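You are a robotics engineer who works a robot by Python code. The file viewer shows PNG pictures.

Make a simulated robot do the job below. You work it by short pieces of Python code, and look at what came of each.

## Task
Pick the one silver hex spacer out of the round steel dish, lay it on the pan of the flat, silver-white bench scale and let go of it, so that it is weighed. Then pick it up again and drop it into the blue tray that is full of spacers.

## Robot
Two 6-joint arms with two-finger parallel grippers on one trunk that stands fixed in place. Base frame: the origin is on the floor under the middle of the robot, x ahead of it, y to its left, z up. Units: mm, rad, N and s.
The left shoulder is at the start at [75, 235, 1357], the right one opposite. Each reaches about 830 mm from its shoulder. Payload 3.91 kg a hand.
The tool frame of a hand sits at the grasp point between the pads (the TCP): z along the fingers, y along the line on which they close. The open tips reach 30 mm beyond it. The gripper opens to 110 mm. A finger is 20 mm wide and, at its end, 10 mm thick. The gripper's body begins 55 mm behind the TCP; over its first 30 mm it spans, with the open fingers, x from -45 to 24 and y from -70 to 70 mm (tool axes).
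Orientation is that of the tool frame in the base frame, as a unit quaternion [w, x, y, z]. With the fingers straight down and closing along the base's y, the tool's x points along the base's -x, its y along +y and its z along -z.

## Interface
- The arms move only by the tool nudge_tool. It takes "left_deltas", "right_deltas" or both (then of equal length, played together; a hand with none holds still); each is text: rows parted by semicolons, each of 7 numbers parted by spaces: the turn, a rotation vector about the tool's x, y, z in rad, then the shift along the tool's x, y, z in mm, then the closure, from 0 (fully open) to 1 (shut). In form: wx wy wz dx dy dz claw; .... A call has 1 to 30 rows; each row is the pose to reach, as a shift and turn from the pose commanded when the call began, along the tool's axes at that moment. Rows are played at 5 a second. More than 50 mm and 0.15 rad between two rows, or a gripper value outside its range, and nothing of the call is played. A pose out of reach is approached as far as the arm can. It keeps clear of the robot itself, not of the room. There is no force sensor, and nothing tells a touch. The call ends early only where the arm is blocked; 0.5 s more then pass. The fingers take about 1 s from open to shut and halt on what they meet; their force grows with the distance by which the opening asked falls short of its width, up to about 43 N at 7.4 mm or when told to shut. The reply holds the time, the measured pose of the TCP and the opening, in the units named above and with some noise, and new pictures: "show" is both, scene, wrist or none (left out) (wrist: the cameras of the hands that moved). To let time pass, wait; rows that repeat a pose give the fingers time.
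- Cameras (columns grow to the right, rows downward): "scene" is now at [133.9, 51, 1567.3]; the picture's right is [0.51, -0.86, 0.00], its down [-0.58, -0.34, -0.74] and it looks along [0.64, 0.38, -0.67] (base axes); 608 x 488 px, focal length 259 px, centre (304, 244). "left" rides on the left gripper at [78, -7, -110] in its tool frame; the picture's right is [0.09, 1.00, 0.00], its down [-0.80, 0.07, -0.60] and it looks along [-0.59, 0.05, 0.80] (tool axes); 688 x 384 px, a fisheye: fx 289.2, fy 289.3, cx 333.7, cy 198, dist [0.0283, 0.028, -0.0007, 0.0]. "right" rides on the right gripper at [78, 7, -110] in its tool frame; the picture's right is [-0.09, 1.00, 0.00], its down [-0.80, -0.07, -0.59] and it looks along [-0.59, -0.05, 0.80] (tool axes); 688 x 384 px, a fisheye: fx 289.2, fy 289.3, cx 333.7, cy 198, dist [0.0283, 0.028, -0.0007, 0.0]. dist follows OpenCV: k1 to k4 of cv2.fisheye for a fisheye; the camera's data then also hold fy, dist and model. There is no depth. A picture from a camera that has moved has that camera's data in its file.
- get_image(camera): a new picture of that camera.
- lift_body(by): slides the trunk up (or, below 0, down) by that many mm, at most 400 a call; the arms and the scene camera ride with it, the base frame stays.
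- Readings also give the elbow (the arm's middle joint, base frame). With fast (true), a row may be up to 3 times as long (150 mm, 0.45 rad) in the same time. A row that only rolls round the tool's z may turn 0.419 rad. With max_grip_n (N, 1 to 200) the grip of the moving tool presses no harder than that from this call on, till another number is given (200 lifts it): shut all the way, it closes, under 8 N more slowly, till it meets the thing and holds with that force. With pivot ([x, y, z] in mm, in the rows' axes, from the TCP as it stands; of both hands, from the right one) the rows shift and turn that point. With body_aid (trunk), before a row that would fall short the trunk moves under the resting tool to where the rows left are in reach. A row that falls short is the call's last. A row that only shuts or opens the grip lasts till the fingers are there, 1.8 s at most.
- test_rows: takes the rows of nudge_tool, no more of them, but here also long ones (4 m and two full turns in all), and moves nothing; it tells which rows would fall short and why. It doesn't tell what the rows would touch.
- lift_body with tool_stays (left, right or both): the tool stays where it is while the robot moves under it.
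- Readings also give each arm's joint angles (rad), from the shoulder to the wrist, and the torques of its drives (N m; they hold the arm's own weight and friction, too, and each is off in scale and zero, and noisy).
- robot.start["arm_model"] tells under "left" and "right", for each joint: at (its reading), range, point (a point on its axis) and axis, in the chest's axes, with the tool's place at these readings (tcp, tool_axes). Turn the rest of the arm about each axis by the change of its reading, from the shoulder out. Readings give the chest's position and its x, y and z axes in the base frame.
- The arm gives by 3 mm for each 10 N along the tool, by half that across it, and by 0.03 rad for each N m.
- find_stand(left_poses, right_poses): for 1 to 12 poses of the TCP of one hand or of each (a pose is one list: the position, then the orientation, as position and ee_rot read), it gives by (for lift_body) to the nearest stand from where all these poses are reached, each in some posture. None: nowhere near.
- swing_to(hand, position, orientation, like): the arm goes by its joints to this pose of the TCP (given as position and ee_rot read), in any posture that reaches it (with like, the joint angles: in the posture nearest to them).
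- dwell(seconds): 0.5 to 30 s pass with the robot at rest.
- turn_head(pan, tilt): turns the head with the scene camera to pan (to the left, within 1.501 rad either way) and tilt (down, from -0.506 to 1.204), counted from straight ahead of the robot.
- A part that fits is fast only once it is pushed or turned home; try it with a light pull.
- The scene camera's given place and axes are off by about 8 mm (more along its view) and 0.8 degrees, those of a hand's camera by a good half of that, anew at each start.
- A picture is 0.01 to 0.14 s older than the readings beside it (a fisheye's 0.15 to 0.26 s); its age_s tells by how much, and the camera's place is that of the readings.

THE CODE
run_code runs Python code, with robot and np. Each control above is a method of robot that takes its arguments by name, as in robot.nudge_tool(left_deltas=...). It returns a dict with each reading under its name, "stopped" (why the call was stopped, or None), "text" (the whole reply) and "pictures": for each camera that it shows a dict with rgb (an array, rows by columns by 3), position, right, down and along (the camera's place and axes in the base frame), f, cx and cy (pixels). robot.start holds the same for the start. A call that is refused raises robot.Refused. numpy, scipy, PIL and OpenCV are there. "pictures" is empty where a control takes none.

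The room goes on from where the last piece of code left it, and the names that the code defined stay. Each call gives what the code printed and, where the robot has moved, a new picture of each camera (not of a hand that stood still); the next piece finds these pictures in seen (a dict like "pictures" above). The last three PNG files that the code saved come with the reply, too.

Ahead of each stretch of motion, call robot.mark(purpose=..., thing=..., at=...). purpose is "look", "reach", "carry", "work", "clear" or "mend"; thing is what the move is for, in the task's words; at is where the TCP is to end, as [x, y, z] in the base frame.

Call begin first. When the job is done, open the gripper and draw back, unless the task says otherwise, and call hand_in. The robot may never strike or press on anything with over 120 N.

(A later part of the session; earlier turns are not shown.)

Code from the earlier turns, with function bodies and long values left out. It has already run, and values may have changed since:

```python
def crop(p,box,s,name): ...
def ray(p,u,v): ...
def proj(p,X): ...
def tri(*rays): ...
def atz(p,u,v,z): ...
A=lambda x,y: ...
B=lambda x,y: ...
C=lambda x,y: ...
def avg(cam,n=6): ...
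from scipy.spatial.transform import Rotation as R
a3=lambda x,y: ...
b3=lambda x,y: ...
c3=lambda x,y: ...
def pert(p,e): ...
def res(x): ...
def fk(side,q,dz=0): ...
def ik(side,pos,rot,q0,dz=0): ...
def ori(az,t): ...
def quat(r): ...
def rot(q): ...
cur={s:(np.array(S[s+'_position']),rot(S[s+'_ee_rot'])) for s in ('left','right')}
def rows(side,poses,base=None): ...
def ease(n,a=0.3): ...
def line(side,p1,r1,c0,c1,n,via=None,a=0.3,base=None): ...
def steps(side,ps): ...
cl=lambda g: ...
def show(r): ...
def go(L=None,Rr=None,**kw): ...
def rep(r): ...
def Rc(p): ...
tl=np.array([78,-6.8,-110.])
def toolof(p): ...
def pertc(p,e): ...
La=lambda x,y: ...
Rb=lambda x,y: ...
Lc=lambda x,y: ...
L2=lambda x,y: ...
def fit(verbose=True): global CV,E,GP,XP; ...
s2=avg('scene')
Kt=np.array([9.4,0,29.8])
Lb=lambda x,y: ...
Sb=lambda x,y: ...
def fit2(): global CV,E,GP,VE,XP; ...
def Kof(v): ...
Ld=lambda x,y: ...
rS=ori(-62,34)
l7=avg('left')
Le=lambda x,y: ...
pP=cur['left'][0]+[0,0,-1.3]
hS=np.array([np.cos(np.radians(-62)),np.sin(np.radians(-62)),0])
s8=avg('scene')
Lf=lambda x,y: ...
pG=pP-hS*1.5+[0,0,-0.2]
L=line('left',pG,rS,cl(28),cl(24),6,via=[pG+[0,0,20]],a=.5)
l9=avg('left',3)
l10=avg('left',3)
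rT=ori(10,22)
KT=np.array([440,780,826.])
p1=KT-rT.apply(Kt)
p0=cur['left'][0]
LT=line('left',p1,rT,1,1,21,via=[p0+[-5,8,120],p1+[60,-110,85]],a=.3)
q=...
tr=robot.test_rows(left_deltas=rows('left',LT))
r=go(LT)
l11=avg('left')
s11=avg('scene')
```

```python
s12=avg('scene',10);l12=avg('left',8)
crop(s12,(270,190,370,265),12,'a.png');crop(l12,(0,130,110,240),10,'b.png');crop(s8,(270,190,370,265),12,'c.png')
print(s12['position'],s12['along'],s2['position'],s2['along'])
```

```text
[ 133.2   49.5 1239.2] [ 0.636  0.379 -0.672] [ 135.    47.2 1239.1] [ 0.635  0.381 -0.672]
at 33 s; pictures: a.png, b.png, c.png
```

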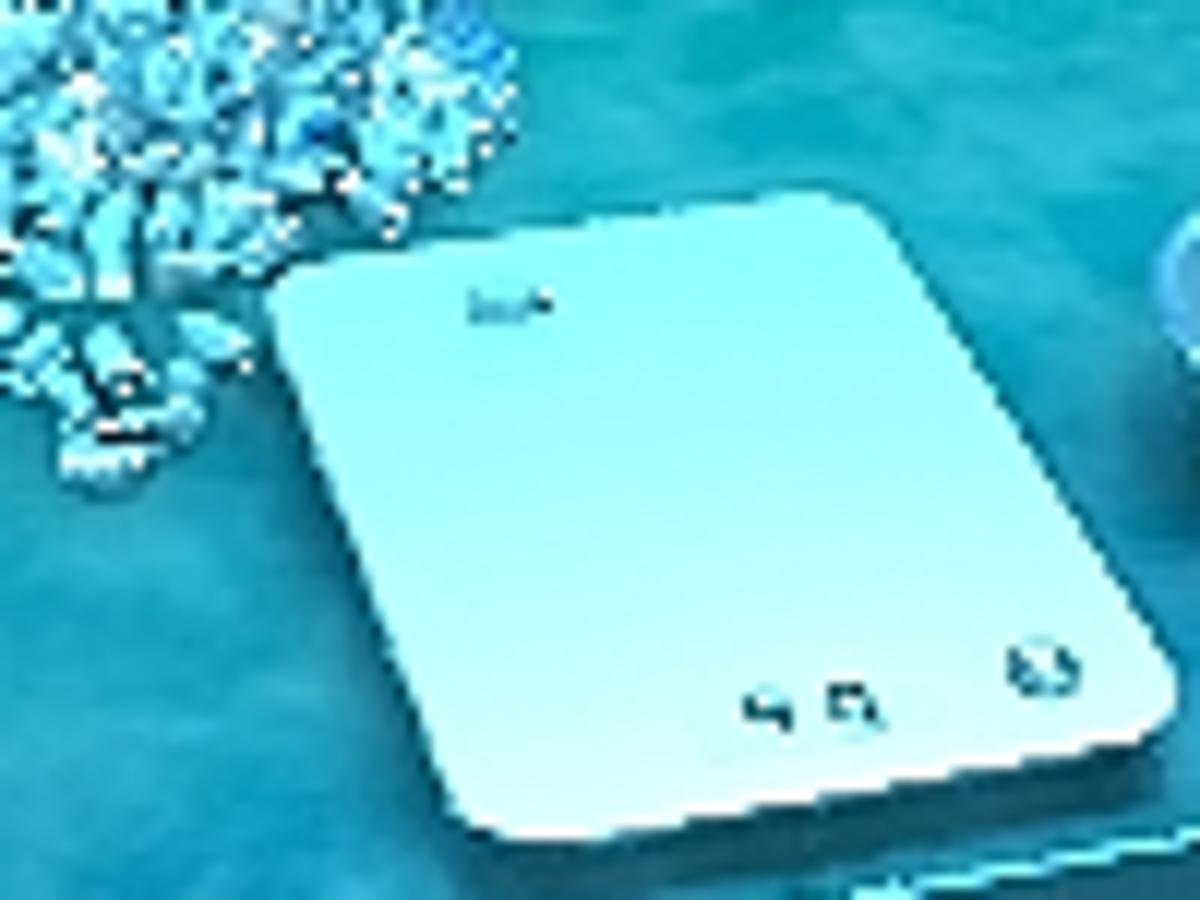

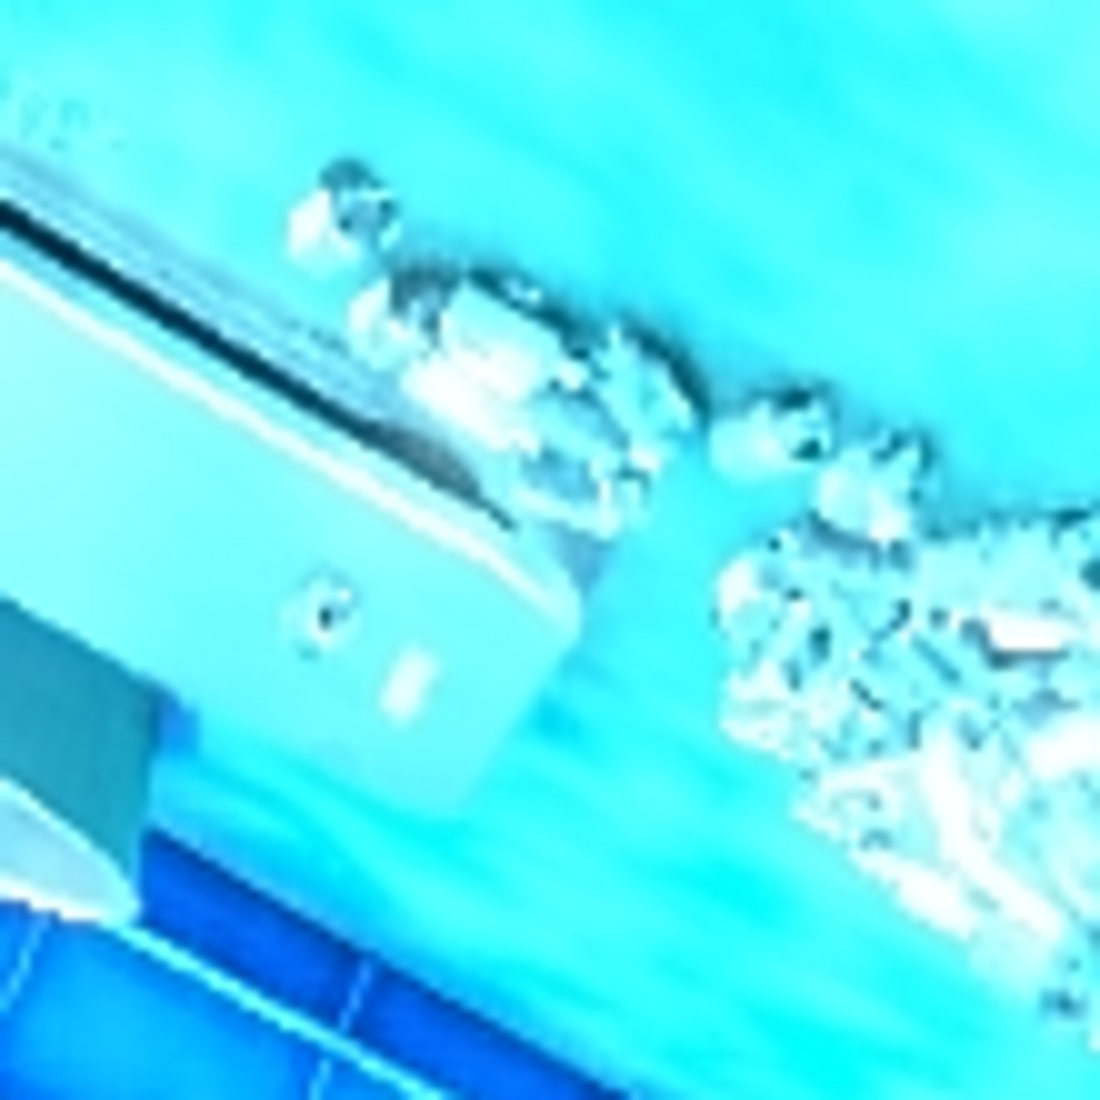

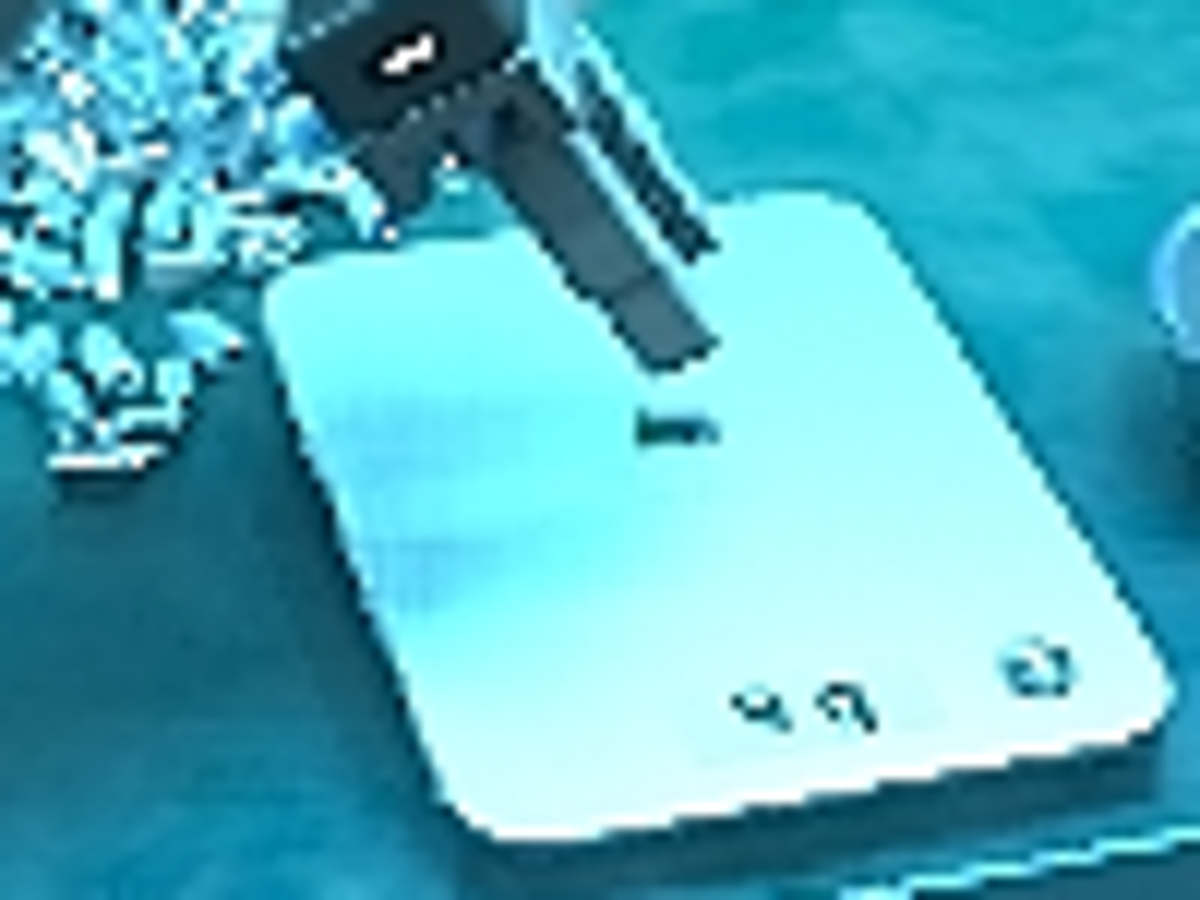

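```python
Sc=lambda x,y:(270+x/12-.5,190+y/12-.5)
c12=pertc(s12,E[0]);cl12=pertc(l12,E[2])
print('check old',atz(pertc(s8,E[0]),*Sc(677,428),773),'button',atz(c12,*Sc(1043,668),768.2))
X=atz(c12,*Sc(510,304),773);print(X,atz(c12,*Sc(470,306),773),atz(c12,*Sc(550,300),773),tri(ray(c12,*Sc(510,304)),ray(cl12,31.6,190.9)))
for az,t in [(-55,0),(-55,5),(-55,10),(-55,15),(-55,20),(-45,10),(-45,15),(125,0)]:
    rr=ori(az,t);p=np.r_[X[:2],769]-rr.apply([0,0,30])
    q,e=ik('left',p-[3,2,0],rr,[.9,.5,0,1,1,-1.7,-.9],-330);print(az,t,q.round(2),round(e,1),fk('left',q,-330)[2][3].round())
    q,e=ik('left',p-[3,2,-60],rr,[.9,.5,0,1,1,-1.7,-.9],-330);print('    up',q.round(2),round(e,1))
```

```text
check old [688.6 281.5 773. ] button [658.3 175.3 768.2]
[711.7 342.3 773. ] [705.6 350.6 773. ] [718.6 334.4 773. ] (array([712.4, 342.7, 772.3]), [0.2, 0.2])
-55 0 [ 1.19  0.4   0.    0.58  0.31 -1.8  -1.04] 0.0 [423. 312. 942.]
    up [ 1.26  0.43  0.    0.61  0.32 -1.91 -1.03] 0.0
-55 5 [ 1.13  0.43  0.    0.68  0.41 -1.8  -1.02] 0.0 [415. 326. 928.]
    up [ 1.21  0.46  0.    0.7   0.42 -1.91 -1.01] 0.0
-55 10 [ 1.09  0.46  0.    0.75  0.52 -1.79 -1.01] 0.0 [406. 340. 916.]
    up [ 1.17  0.49  0.    0.77  0.53 -1.89 -0.98] 0.0
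-55 15 [ 1.04  0.49  0.    0.81  0.62 -1.76 -1.  ] 0.0 [397. 353. 906.]
    up [ 1.12  0.52  0.    0.84  0.64 -1.87 -0.96] 0.0
-55 20 [ 1.    0.52  0.    0.86  0.72 -1.73 -0.99] 0.0 [388. 365. 897.]
    up [ 1.08  0.55  0.    0.89  0.74 -1.83 -0.94] 0.0
-45 10 [ 1.06  0.46  0.    0.81  0.5  -1.79 -0.82] 0.0 [403. 341. 908.]
    up [ 1.15  0.49  0.    0.83  0.52 -1.9  -0.8 ] 0.0
-45 15 [ 1.01  0.49  0.    0.89  0.6  -1.76 -0.8 ] 0.0 [392. 354. 895.]
    up [ 1.09  0.52  0.    0.91  0.62 -1.86 -0.77] 0.0
125 0 [ 0.71  0.61  0.    1.71  1.01 -2.01 -3.  ] 270.0 [318. 412. 832.]
    up [ 0.76  0.67  0.    1.73  1.1  -2.01 -3.  ] 260.6
at 33 s; pictures: none, as the robot has not moved
```

```python
rV=ori(39,0);p1=np.array([711.5,343,768.5+30+26]);p0=cur['left'][0]
L=line('left',p1,rV,1,cl(42),19,via=[p0+[50,-90,55],p1+[-15,25,65]],a=.3)
L=[(p,rr,max(cl(42),1-(1-c)*1.6)) for p,rr,c in L]
q=r['left_joint angles']
for p,rr,c in L:
    K=p+rr.apply(Kt);q,e=ik('left',p-[3,2,0],rr,q,-330)
    print(K.round(),'elb',fk('left',q,-330)[2][3].round(),q.round(2),round(e,1))
tr=robot.test_rows(left_deltas=rows('left',L));print(tr['text'],steps('left',L))
if 'short' not in tr['text']:
    robot.mark(purpose='mend',thing='silver hex spacer that slipped back onto the pan of the bench scale',at=[float(v) for v in p1])
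    r=go(L);l13=avg('left');print(toolof(l13)[0],(toolof(l13)[1]*rV.inv()).as_rotvec())
    crop(l13,(270,90,410,190),9,'a.png');crop(l13,(0,0,688,260),2,'c.png')
```

```text
[441. 778. 827.] elb [146. 578. 993.] [ 0.33  1.44  0.    0.86  1.44 -1.39 -0.46] 0.0
[445. 770. 831.] elb [146. 578. 994.] [ 0.33  1.44  0.    0.89  1.43 -1.4  -0.41] 0.0
[454. 755. 837.] elb [148. 578. 994.] [ 0.34  1.44  0.    0.96  1.4  -1.43 -0.33] 0.0
[467. 731. 844.] elb [154. 576. 990.] [ 0.38  1.42  0.    1.04  1.35 -1.48 -0.21] 0.0
[485. 701. 850.] elb [169. 572. 981.] [ 0.44  1.37  0.    1.12  1.27 -1.56 -0.08] 0.0
[504. 669. 854.] elb [191. 564. 968.] [ 0.52  1.3   0.    1.18  1.17 -1.66  0.03] 0.0
[523. 636. 856.] elb [217. 551. 954.] [ 0.6   1.22  0.    1.22  1.07 -1.76  0.13] 0.0
[543. 603. 857.] elb [246. 535. 941.] [ 0.68  1.13  0.    1.24  0.97 -1.85  0.21] 0.0
[563. 570. 857.] elb [276. 514. 931.] [ 0.76  1.04  0.    1.25  0.88 -1.92  0.28] 0.0
[582. 538. 855.] elb [304. 490. 923.] [ 0.83  0.94  0.    1.23  0.78 -1.98  0.34] 0.0
[602. 505. 852.] elb [329. 465. 918.] [ 0.89  0.85  0.    1.19  0.69 -2.01  0.38] 5.3
[622. 472. 848.] elb [354. 436. 918.] [ 0.95  0.75  0.    1.12  0.6  -2.01  0.41] 11.4
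[642. 440. 843.] elb [377. 406. 922.] [ 1.02  0.66  0.    1.03  0.51 -2.01  0.45] 11.4
[661. 408. 835.] elb [395. 377. 928.] [ 1.08  0.58  0.    0.95  0.44 -2.01  0.5 ] 5.8
[679. 379. 826.] elb [408. 353. 934.] [ 1.12  0.51  0.    0.87  0.38 -1.99  0.55] 0.0
[692. 357. 815.] elb [418. 333. 943.] [ 1.17  0.46  0.    0.75  0.35 -1.94  0.58] 0.0
[701. 343. 804.] elb [423. 320. 950.] [ 1.2   0.43  0.    0.66  0.33 -1.89  0.6 ] 0.0
[704. 338. 797.] elb [425. 315. 953.] [ 1.21  0.42  0.    0.61  0.32 -1.86  0.6 ] 0.0
[704. 337. 795.] elb [426. 314. 953.] [ 1.21  0.42  0.    0.6   0.32 -1.85  0.61] 0.0
left hand would fall short: row 11, 12, 13, 14, 15 (row 11: joint 5 at its end (1 is at the shoulder); short by 10.0 mm and 0.017 rad; another posture of the arm reaches the last pose; with body_aid the robot looks for a place from which the rows are in reach) (np.float64(38.21898300201633), 0.04538500497461913)
at 33 s; pictures: scene
```

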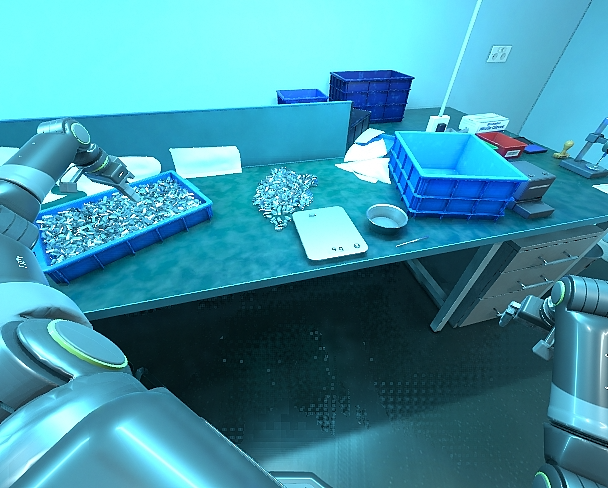

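```python
L0=line('left',p1,rV,1,cl(42),19,via=[p0+[90,-80,55],p1+[-5,50,62]],a=.3)
r0=cur['left'][1];rv=(r0.inv()*rV).as_rotvec()
L=[(p,r0*R.from_rotvec(rv*s**1.7),max(cl(42),1-(1-c)*1.6)) for (p,rr,c),s in zip(L0,ease(19,.3))]
q=r['left_joint angles'];out=[]
for p,rr,c in L:
    q,e=ik('left',p-[3,2,0],rr,q,-330);out.append((q[5].round(2),(p+rr.apply(Kt)).round().tolist()))
print(out)
tr=robot.test_rows(left_deltas=rows('left',L));print(tr['text'],steps('left',L))
if 'short' not in tr['text']:
    robot.mark(purpose='mend',thing='silver hex spacer that slipped back onto the pan of the bench scale',at=[float(v) for v in p1])
    r=go(L);l13=avg('left');print(toolof(l13)[0],(toolof(l13)[1]*rV.inv()).as_rotvec())
    crop(l13,(270,90,410,190),9,'a.png');crop(l13,(0,0,688,260),2,'c.png')
```

```text
[(np.float64(-1.39), [441.0, 779.0, 827.0]), (np.float64(-1.4), [448.0, 772.0, 831.0]), (np.float64(-1.43), [461.0, 759.0, 837.0]), (np.float64(-1.47), [479.0, 738.0, 843.0]), (np.float64(-1.53), [500.0, 711.0, 849.0]), (np.float64(-1.6), [522.0, 681.0, 853.0]), (np.float64(-1.68), [543.0, 649.0, 855.0]), (np.float64(-1.75), [564.0, 617.0, 856.0]), (np.float64(-1.82), [584.0, 584.0, 856.0]), (np.float64(-1.88), [603.0, 552.0, 854.0]), (np.float64(-1.93), [622.0, 518.0, 851.0]), (np.float64(-1.96), [640.0, 485.0, 846.0]), (np.float64(-1.97), [658.0, 451.0, 841.0]), (np.float64(-1.96), [674.0, 418.0, 833.0]), (np.float64(-1.94), [688.0, 387.0, 823.0]), (np.float64(-1.9), [698.0, 362.0, 813.0]), (np.float64(-1.87), [703.0, 346.0, 803.0]), (np.float64(-1.85), [704.0, 339.0, 796.0]), (np.float64(-1.85), [704.0, 337.0, 795.0])]
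every row is in reach (np.float64(38.27159933610017), 0.064797058864285)
t 37.9 stopped None L [711.8, 342.4, 821.3] err [ 0.3 -0.6 -3.2] [-0.001 -0.003 -0.002] gap 42.1 q [1.197, 0.421, 0.0, 0.635, 0.323, -1.857, 0.609] tau [20.84, 7.7, 0.32, 5.83, -0.04, -0.07, -0.09] elb [425.2, 315.0, 951.0] chest [5.8, 0.5, 1027.9] R [645.4, -258.7, 725.9]
[713.394 343.442 820.868] [-0.    -0.002 -0.002]
at 38 s; pictures: scene, left, a.png, c.png
```

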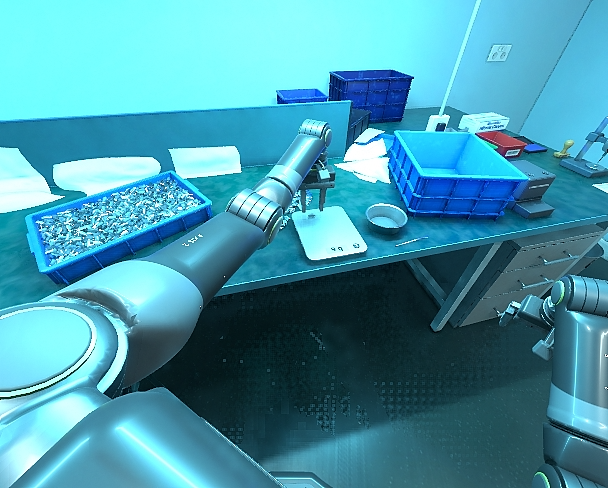

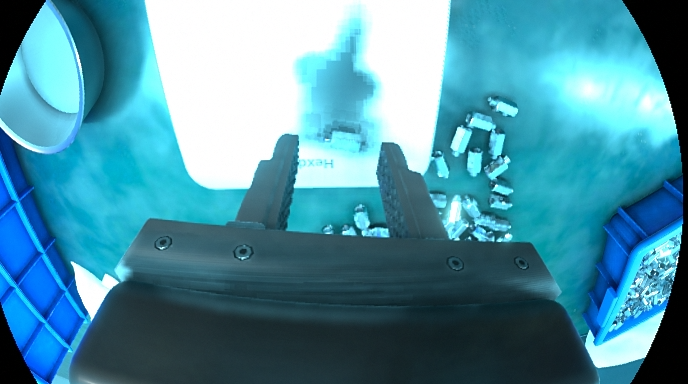

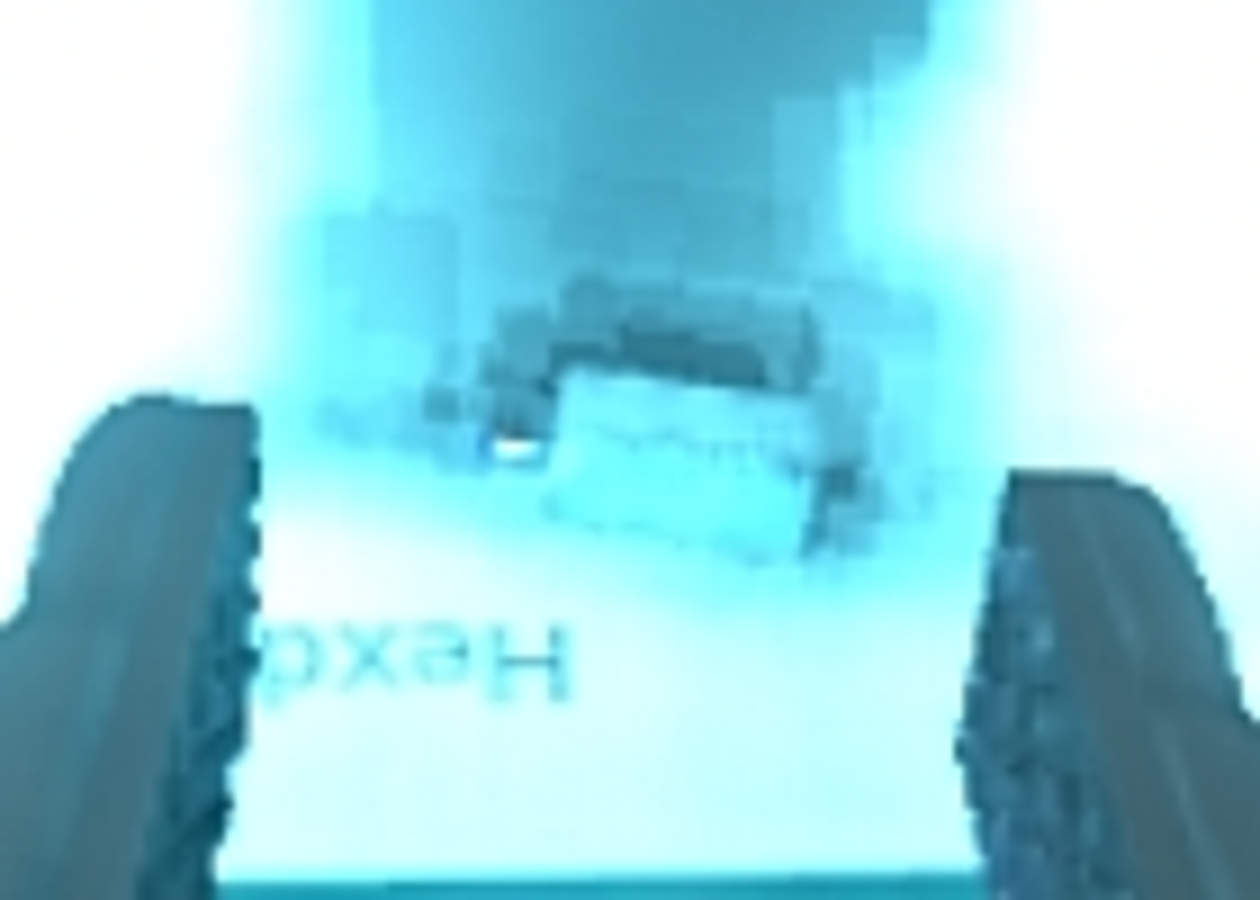

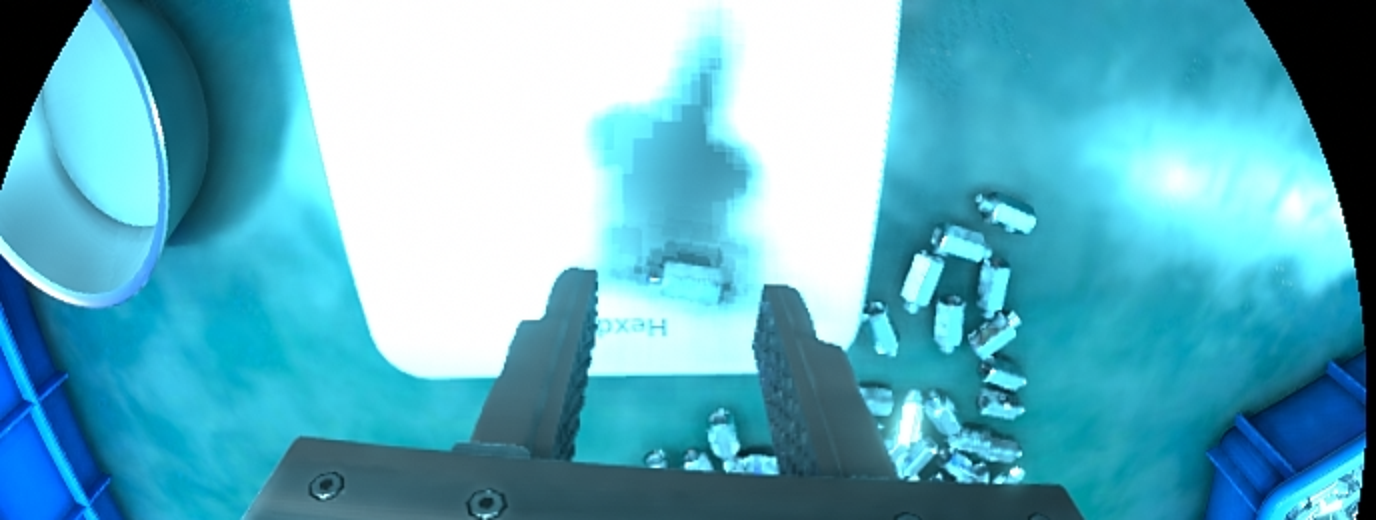

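```python
Lg=lambda x,y:(270+x/9-.5,90+y/9-.5)
c13=pertc(l13,E[2]);zp=768.3
for a,b,z in [((565,368),(812,402),5),((565,428),(810,466),10),((548,515),(803,562),10),((487,420),(835,470),5)]:
    a=atz(c13,*Lg(*a),zp+z);b=atz(c13,*Lg(*b),zp+z);print(a,b,(a+b)/2,np.linalg.norm(a-b),np.degrees(np.arctan2(*(b-a)[[1,0]])))
pp,rt=toolof(l13);print('tips',pp+rt.apply([0,0,30]),np.degrees(np.arctan2(*rt.apply([0,1,0])[[1,0]])))
g=l13['rgb'][115:165,310:380].astype(float);g=np.clip((g-g.min((0,1)))/(g.max((0,1))-g.min((0,1))),0,1)
crop((g[...,0]**.8*255).astype(np.uint8),(0,0,70,50),16,'a.png')
```

```text
[711.5 336.7 773.3] [702.  349.9 773.3] [706.75 343.3  773.3 ] 16.26314852665374 125.74245097125271
[712.9 338.1 778.3] [703.9 351.2 778.3] [708.4  344.65 778.3 ] 15.893709447451187 124.48995663073144
[718.1 341.6 778.3] [709.1 355.9 778.3] [713.6  348.75 778.3 ] 16.89644933114643 122.18510589189088
[717.7 335.6 773.3] [704.4 354.6 773.3] [711.05 345.1  773.3 ] 23.192455669894073 124.9920201985588
tips [713.44  343.433 790.868] 128.90516112579783
at 38 s; pictures: a.png
```

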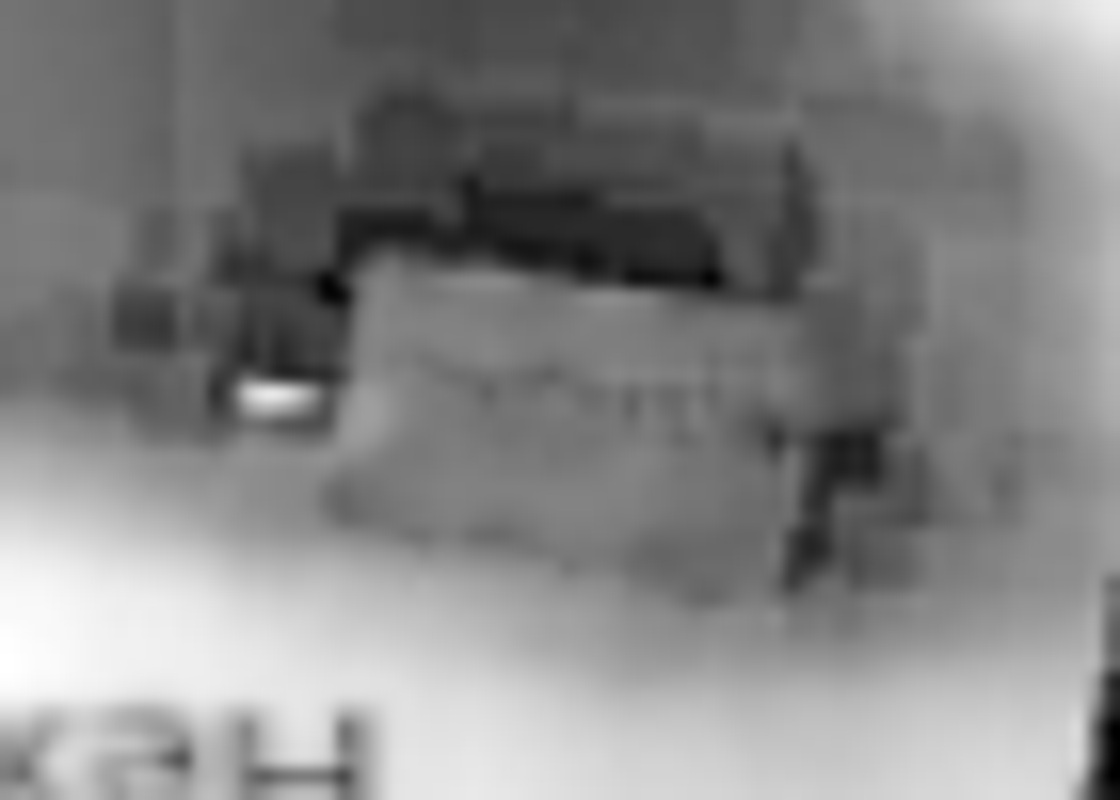

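```python
rV2=ori(35,0);pG2=cur['left'][0]+[-2.1,1.7,-21.6]
L=line('left',pG2,rV2,cl(42),cl(37),5,via=[pG2+[0,0,12]],a=.5)
robot.mark(purpose='mend',thing='silver hex spacer that slipped back onto the pan of the bench scale',at=[float(v) for v in pG2])
r=go(L);l14=avg('left',4);s14=avg('scene',4);pp,rt=toolof(l14);print('tips',pp+rt.apply([0,0,30]),(rt*rV2.inv()).as_rotvec())
crop(l14,(270,100,410,200),9,'a.png');crop(s14,(270,190,370,265),10,'b.png')
```

```text
t 39.5 stopped None L [712.5, 343.9, 801.6] err [ 3.1 -0.8 -1.3] [-0.003  0.003  0.003] gap 37.3 q [1.175, 0.414, 0.0, 0.616, 0.321, -1.819, 0.536] tau [20.73, 8.04, 0.46, 4.93, -0.11, -0.03, -0.12] elb [423.6, 318.3, 938.9] chest [5.8, 0.4, 1027.9] R [645.4, -258.7, 725.9]
tips [712.107 344.522 771.019] [-0.002  0.003  0.002]
at 40 s; pictures: scene, left, a.png, b.png
```

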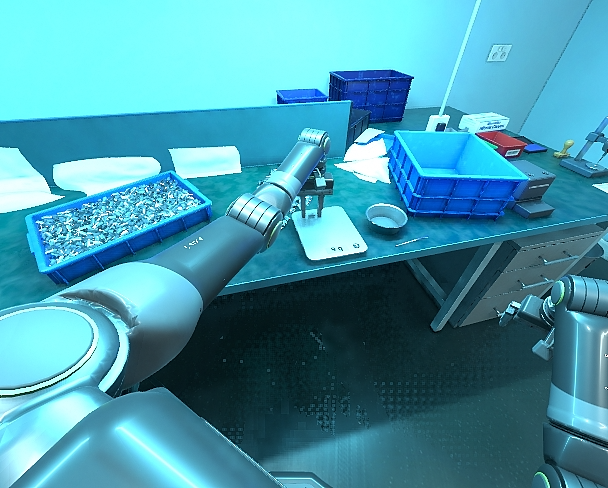

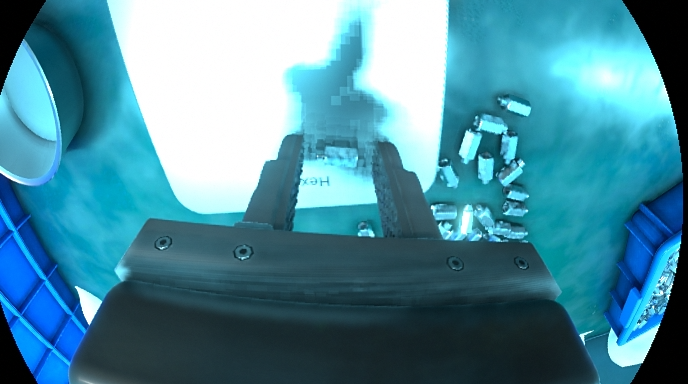

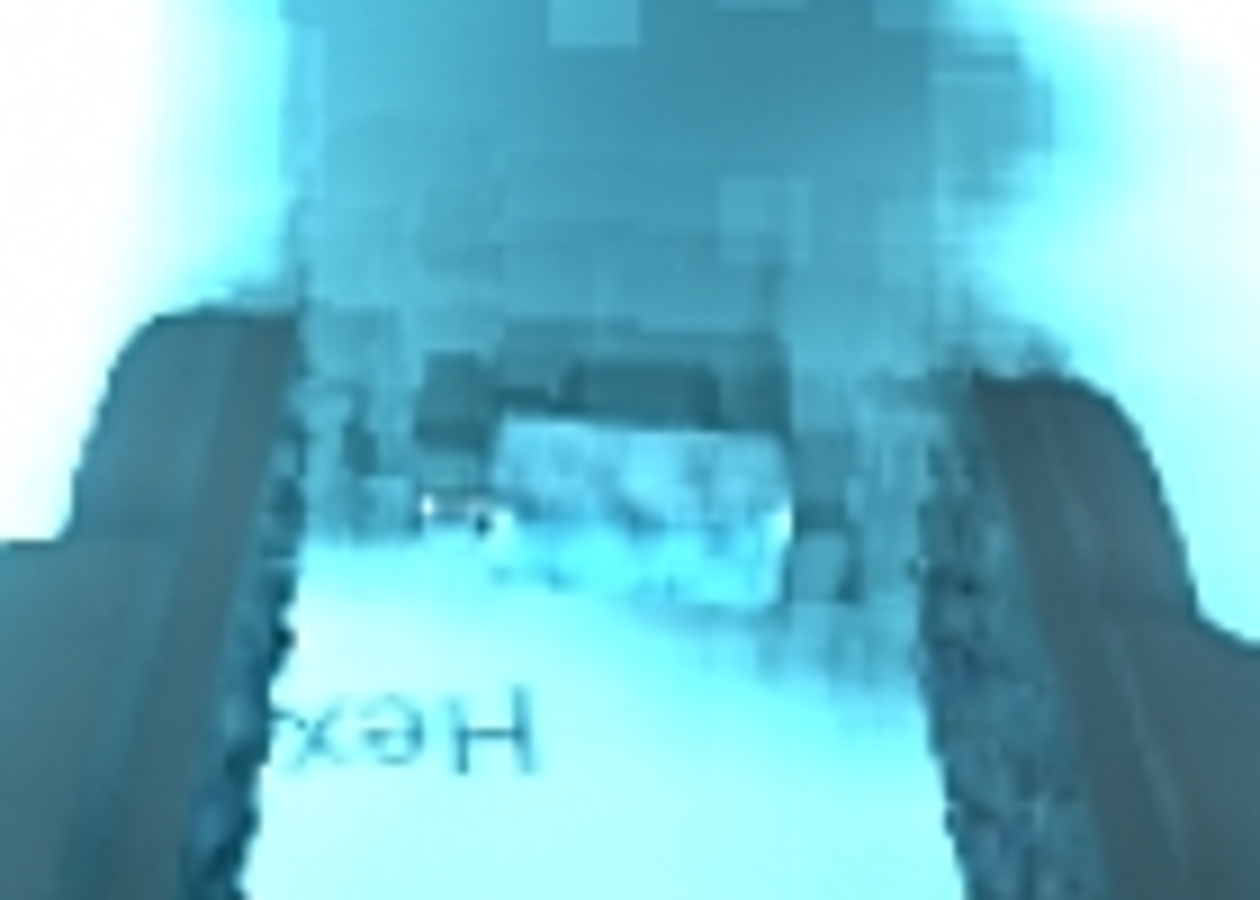

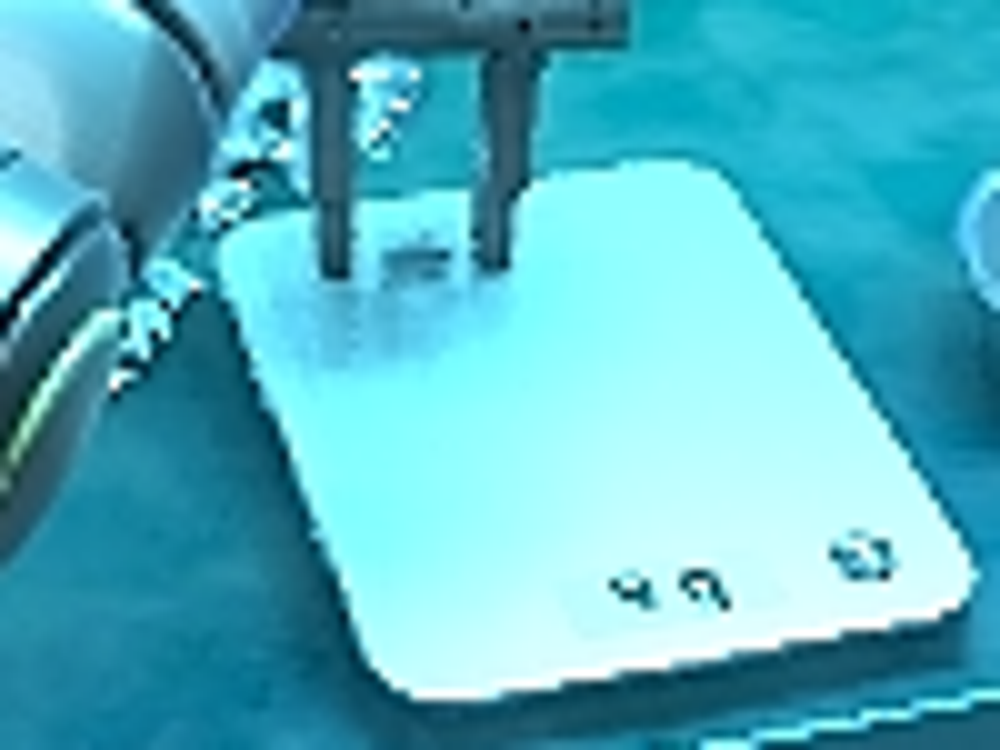

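```python
pG3=pG2+[-.4,.3,-2.1]
robot.mark(purpose='mend',thing='silver hex spacer that slipped back onto the pan of the bench scale',at=[float(v) for v in pG3])
r=go([(pG3,rV2,cl(37)),(pG3,rV2,1.0)],max_grip_n=15)
l15=avg('left',4);s15=avg('scene',4);pp,rt=toolof(l15);print('tips',pp+rt.apply([0,0,30]))
crop(l15,(270,100,410,200),9,'a.png');crop(s15,(270,190,370,265),10,'b.png')
```

```text
t 41.5 stopped None L [710.4, 345.7, 799.0] err [ 1.4  0.7 -1.8] [0.003 0.005 0.003] gap 21.0 q [1.171, 0.414, 0.0, 0.618, 0.319, -1.819, 0.536] tau [20.77, 6.79, 0.05, 5.48, -0.16, -0.07, -0.1] elb [423.5, 314.3, 939.1] chest [5.8, 0.4, 1027.9] R [645.4, -258.7, 725.9]
tips [710.721 344.596 769.56 ]
at 42 s; pictures: scene, left, a.png, b.png
```

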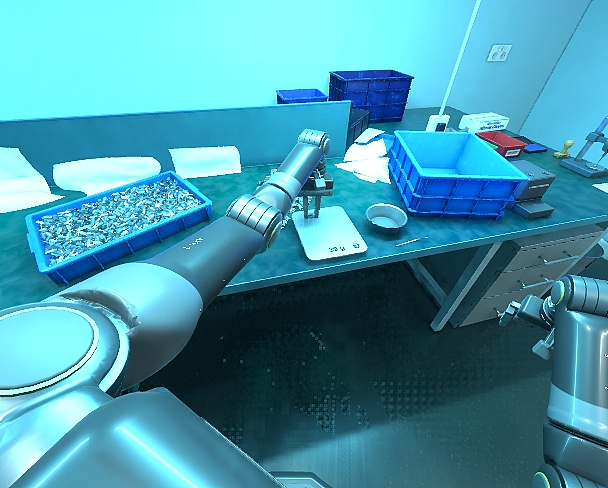

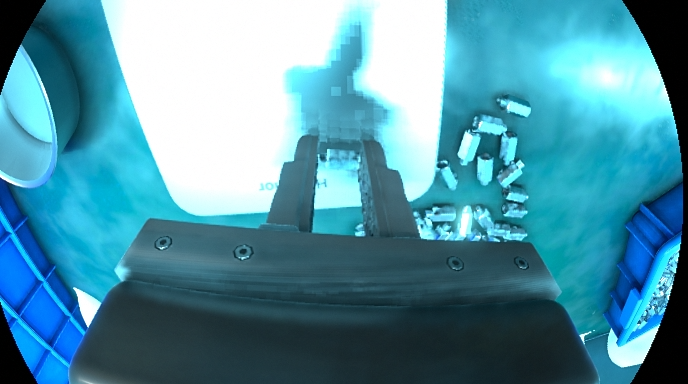

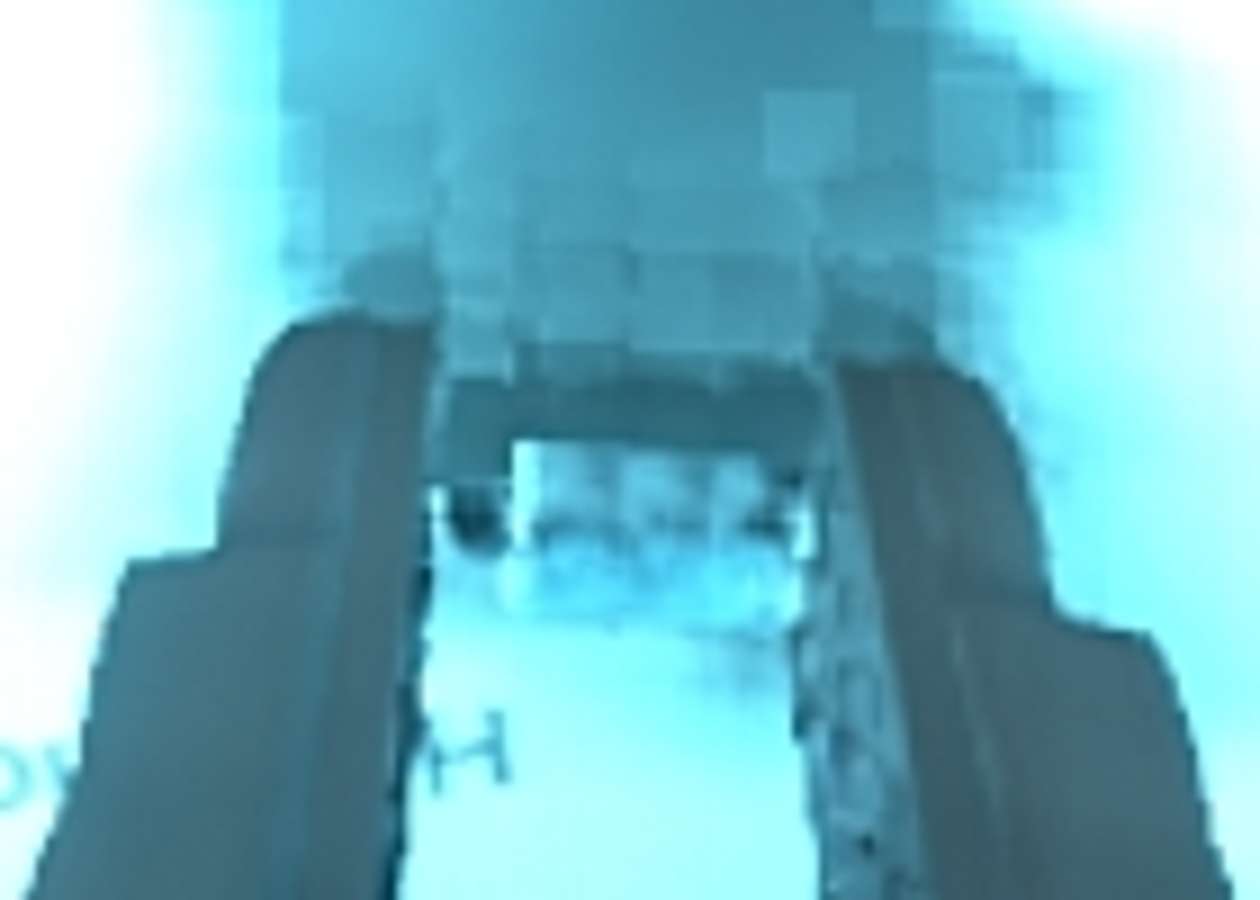

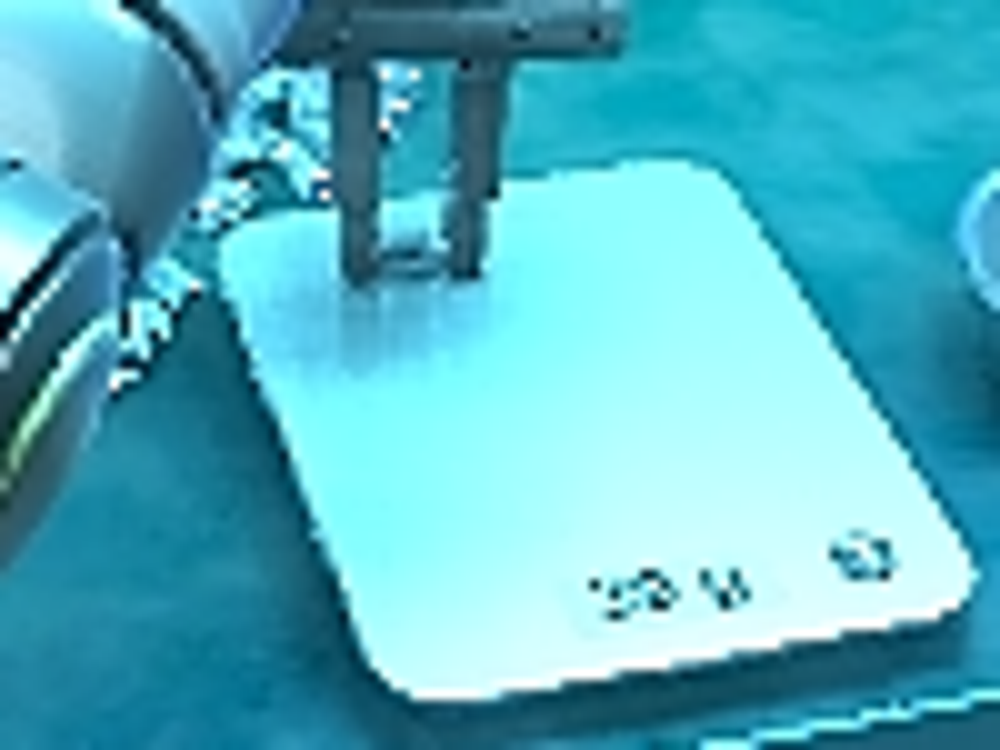

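```python
pL=cur['left'][0]+[0,2,26];rL=ori(35,2)
robot.mark(purpose='carry',thing='silver hex spacer to the blue tray full of spacers',at=[float(v) for v in pL])
r=go(line('left',pL,rL,1,1,5,a=.5))
l16=avg('left',4);s16=avg('scene',4)
crop(l16,(270,100,410,200),9,'a.png');crop(s16,(270,190,370,265),10,'b.png')
```

```text
t 42.8 stopped None L [710.8, 347.4, 825.0] err [ 1.8  0.4 -1.8] [-0.005  0.006  0.   ] gap 21.0 q [1.169, 0.426, 0.0, 0.712, 0.318, -1.881, 0.55] tau [20.68, 8.01, 0.53, 5.68, -0.08, -0.08, -0.09] elb [420.4, 320.9, 943.2] chest [5.8, 0.5, 1027.9] R [645.4, -258.7, 725.9]
at 43 s; pictures: scene, left, a.png, b.png
```

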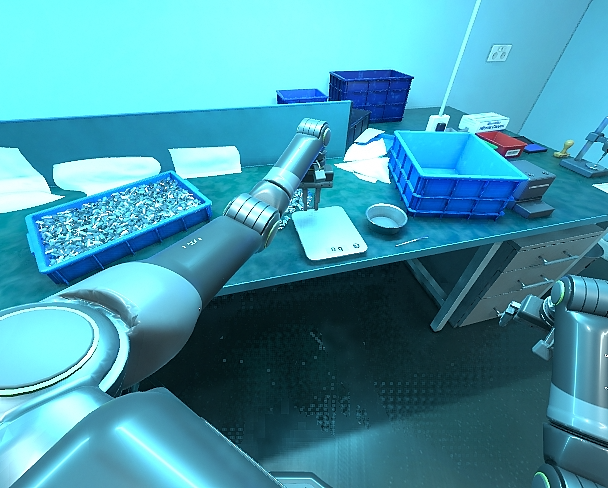

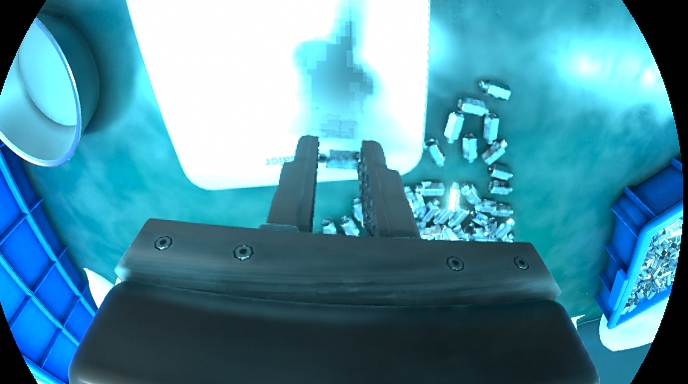

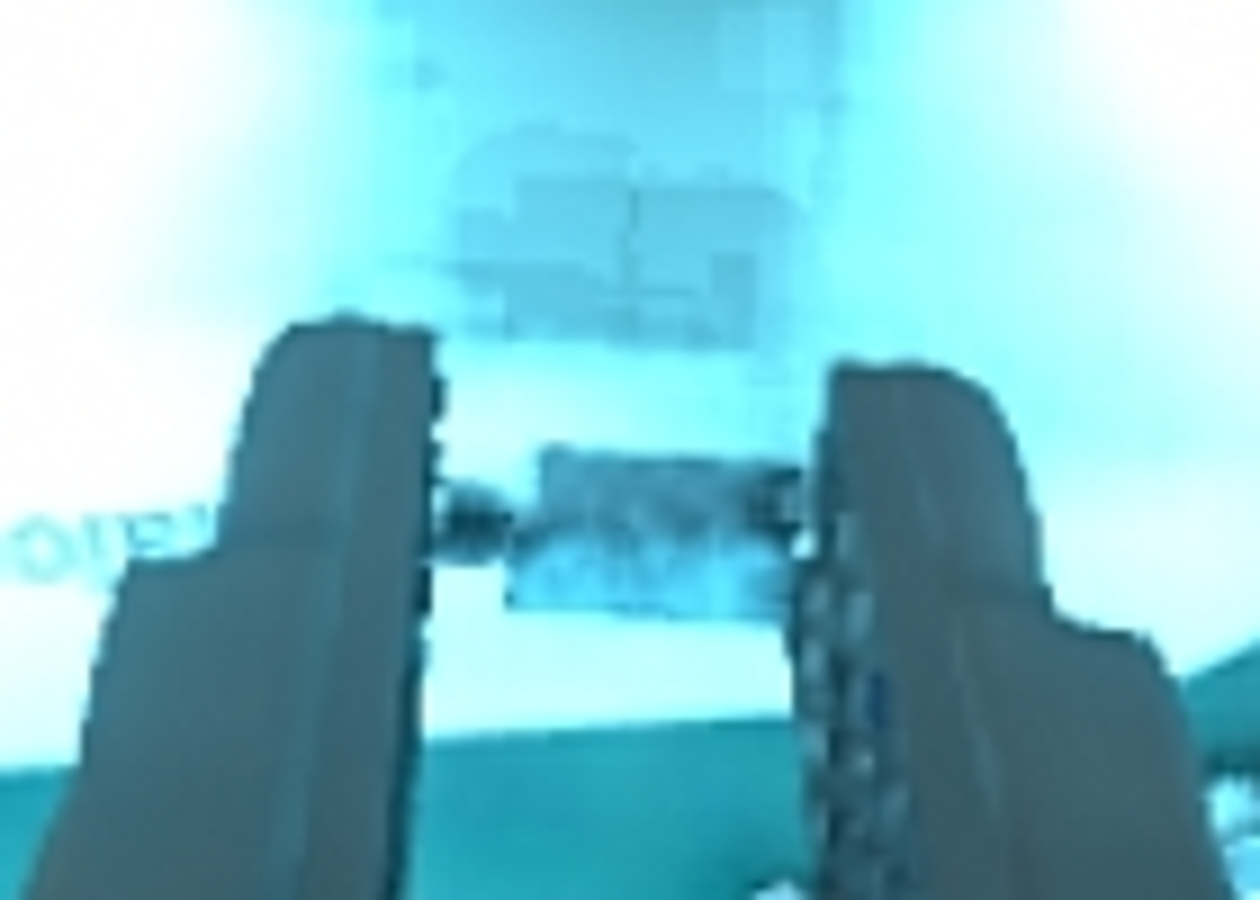

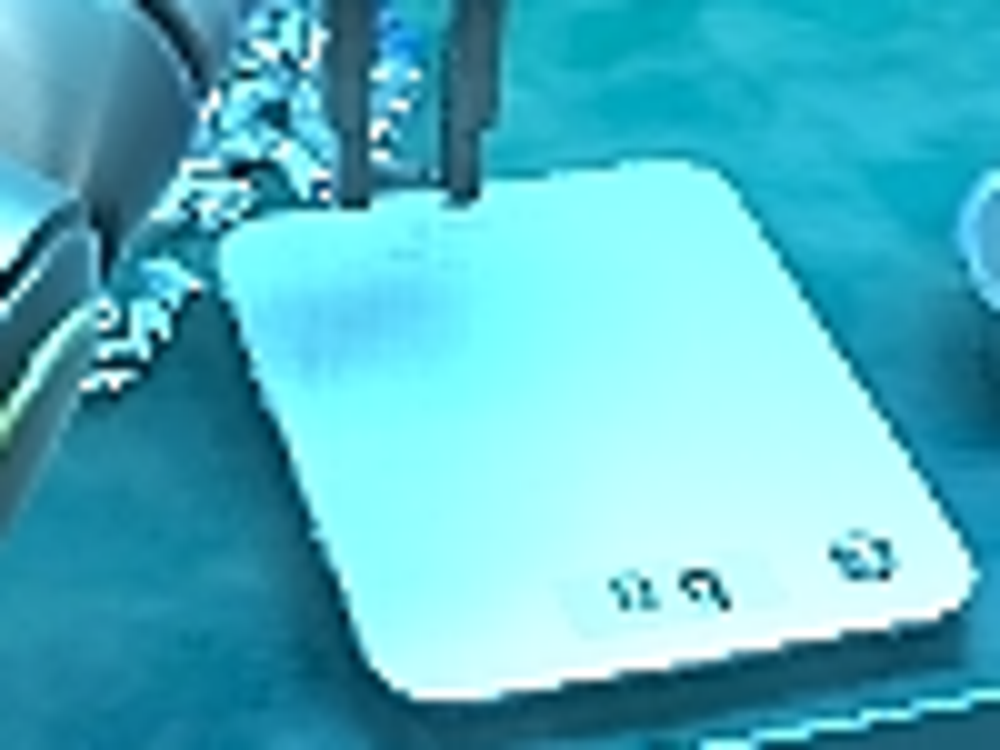

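```python
rT=ori(35,20);p1=np.array([440,780,827.])-rT.apply(Kt);p0=cur['left'][0]
L0=line('left',p1,rT,1,1,20,via=[p0+[-5,50,62],p1+[90,-80,55]],a=.3)
r0=cur['left'][1];rv=(r0.inv()*rT).as_rotvec()
L=[(p,r0*R.from_rotvec(rv*(1-(1-s)**1.8)),1) for (p,rr,c),s in zip(L0,ease(20,.3))]
q=r['left_joint angles'];out=[]
for p,rr,c in L:
    q,e=ik('left',p-[3,2,0],rr,q,-330);out.append((float(q[5].round(2)),(p+rr.apply(Kt)).round().tolist(),float(fk('left',q,-330)[2][3][2].round())))
print(out)
tr=robot.test_rows(left_deltas=rows('left',L));print(tr['text'],steps('left',L))
if 'short' not in tr['text'] and min(o[2] for o in out)>850:
    robot.mark(purpose='carry',thing='silver hex spacer to the blue tray full of spacers',at=[float(v) for v in p1])
    r=go(L);l17=avg('left');s17=avg('scene')
    crop(l17,(230,40,450,200),6,'a.png');crop(s17,(0,110,420,300),3,'b.png')
```

```text
[(-1.87, [702.0, 343.0, 798.0], 941.0), (-1.89, [701.0, 350.0, 804.0], 941.0), (-1.91, [697.0, 364.0, 813.0], 939.0), (-1.94, [689.0, 385.0, 823.0], 935.0), (-1.97, [677.0, 413.0, 833.0], 929.0), (-1.98, [662.0, 445.0, 840.0], 924.0), (-1.98, [645.0, 476.0, 846.0], 922.0), (-1.97, [629.0, 508.0, 851.0], 921.0), (-1.94, [611.0, 539.0, 854.0], 923.0), (-1.9, [593.0, 570.0, 856.0], 927.0), (-1.85, [574.0, 601.0, 857.0], 934.0), (-1.79, [555.0, 631.0, 857.0], 942.0), (-1.73, [535.0, 661.0, 856.0], 951.0), (-1.65, [515.0, 691.0, 853.0], 961.0), (-1.58, [494.0, 719.0, 849.0], 971.0), (-1.51, [475.0, 743.0, 843.0], 980.0), (-1.46, [458.0, 762.0, 837.0], 985.0), (-1.43, [447.0, 773.0, 831.0], 988.0), (-1.41, [441.0, 779.0, 828.0], 989.0), (-1.41, [440.0, 780.0, 827.0], 990.0)]
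every row is in reach (np.float64(35.97239255725864), 0.031871753220252125)
t 47.9 stopped None L [439.4, 777.2, 856.4] err [ 0.5 -2.  -1.8] [0.003 0.    0.004] gap 21.0 q [0.307, 1.433, 0.0, 0.974, 1.265, -1.395, 0.093] tau [8.39, 20.65, 0.32, 2.38, -0.27, 0.16, -0.05] elb [142.3, 579.3, 993.5] chest [4.3, 3.3, 1028.5] R [645.3, -258.3, 726.1]
at 48 s; pictures: scene, left, a.png, b.png
```

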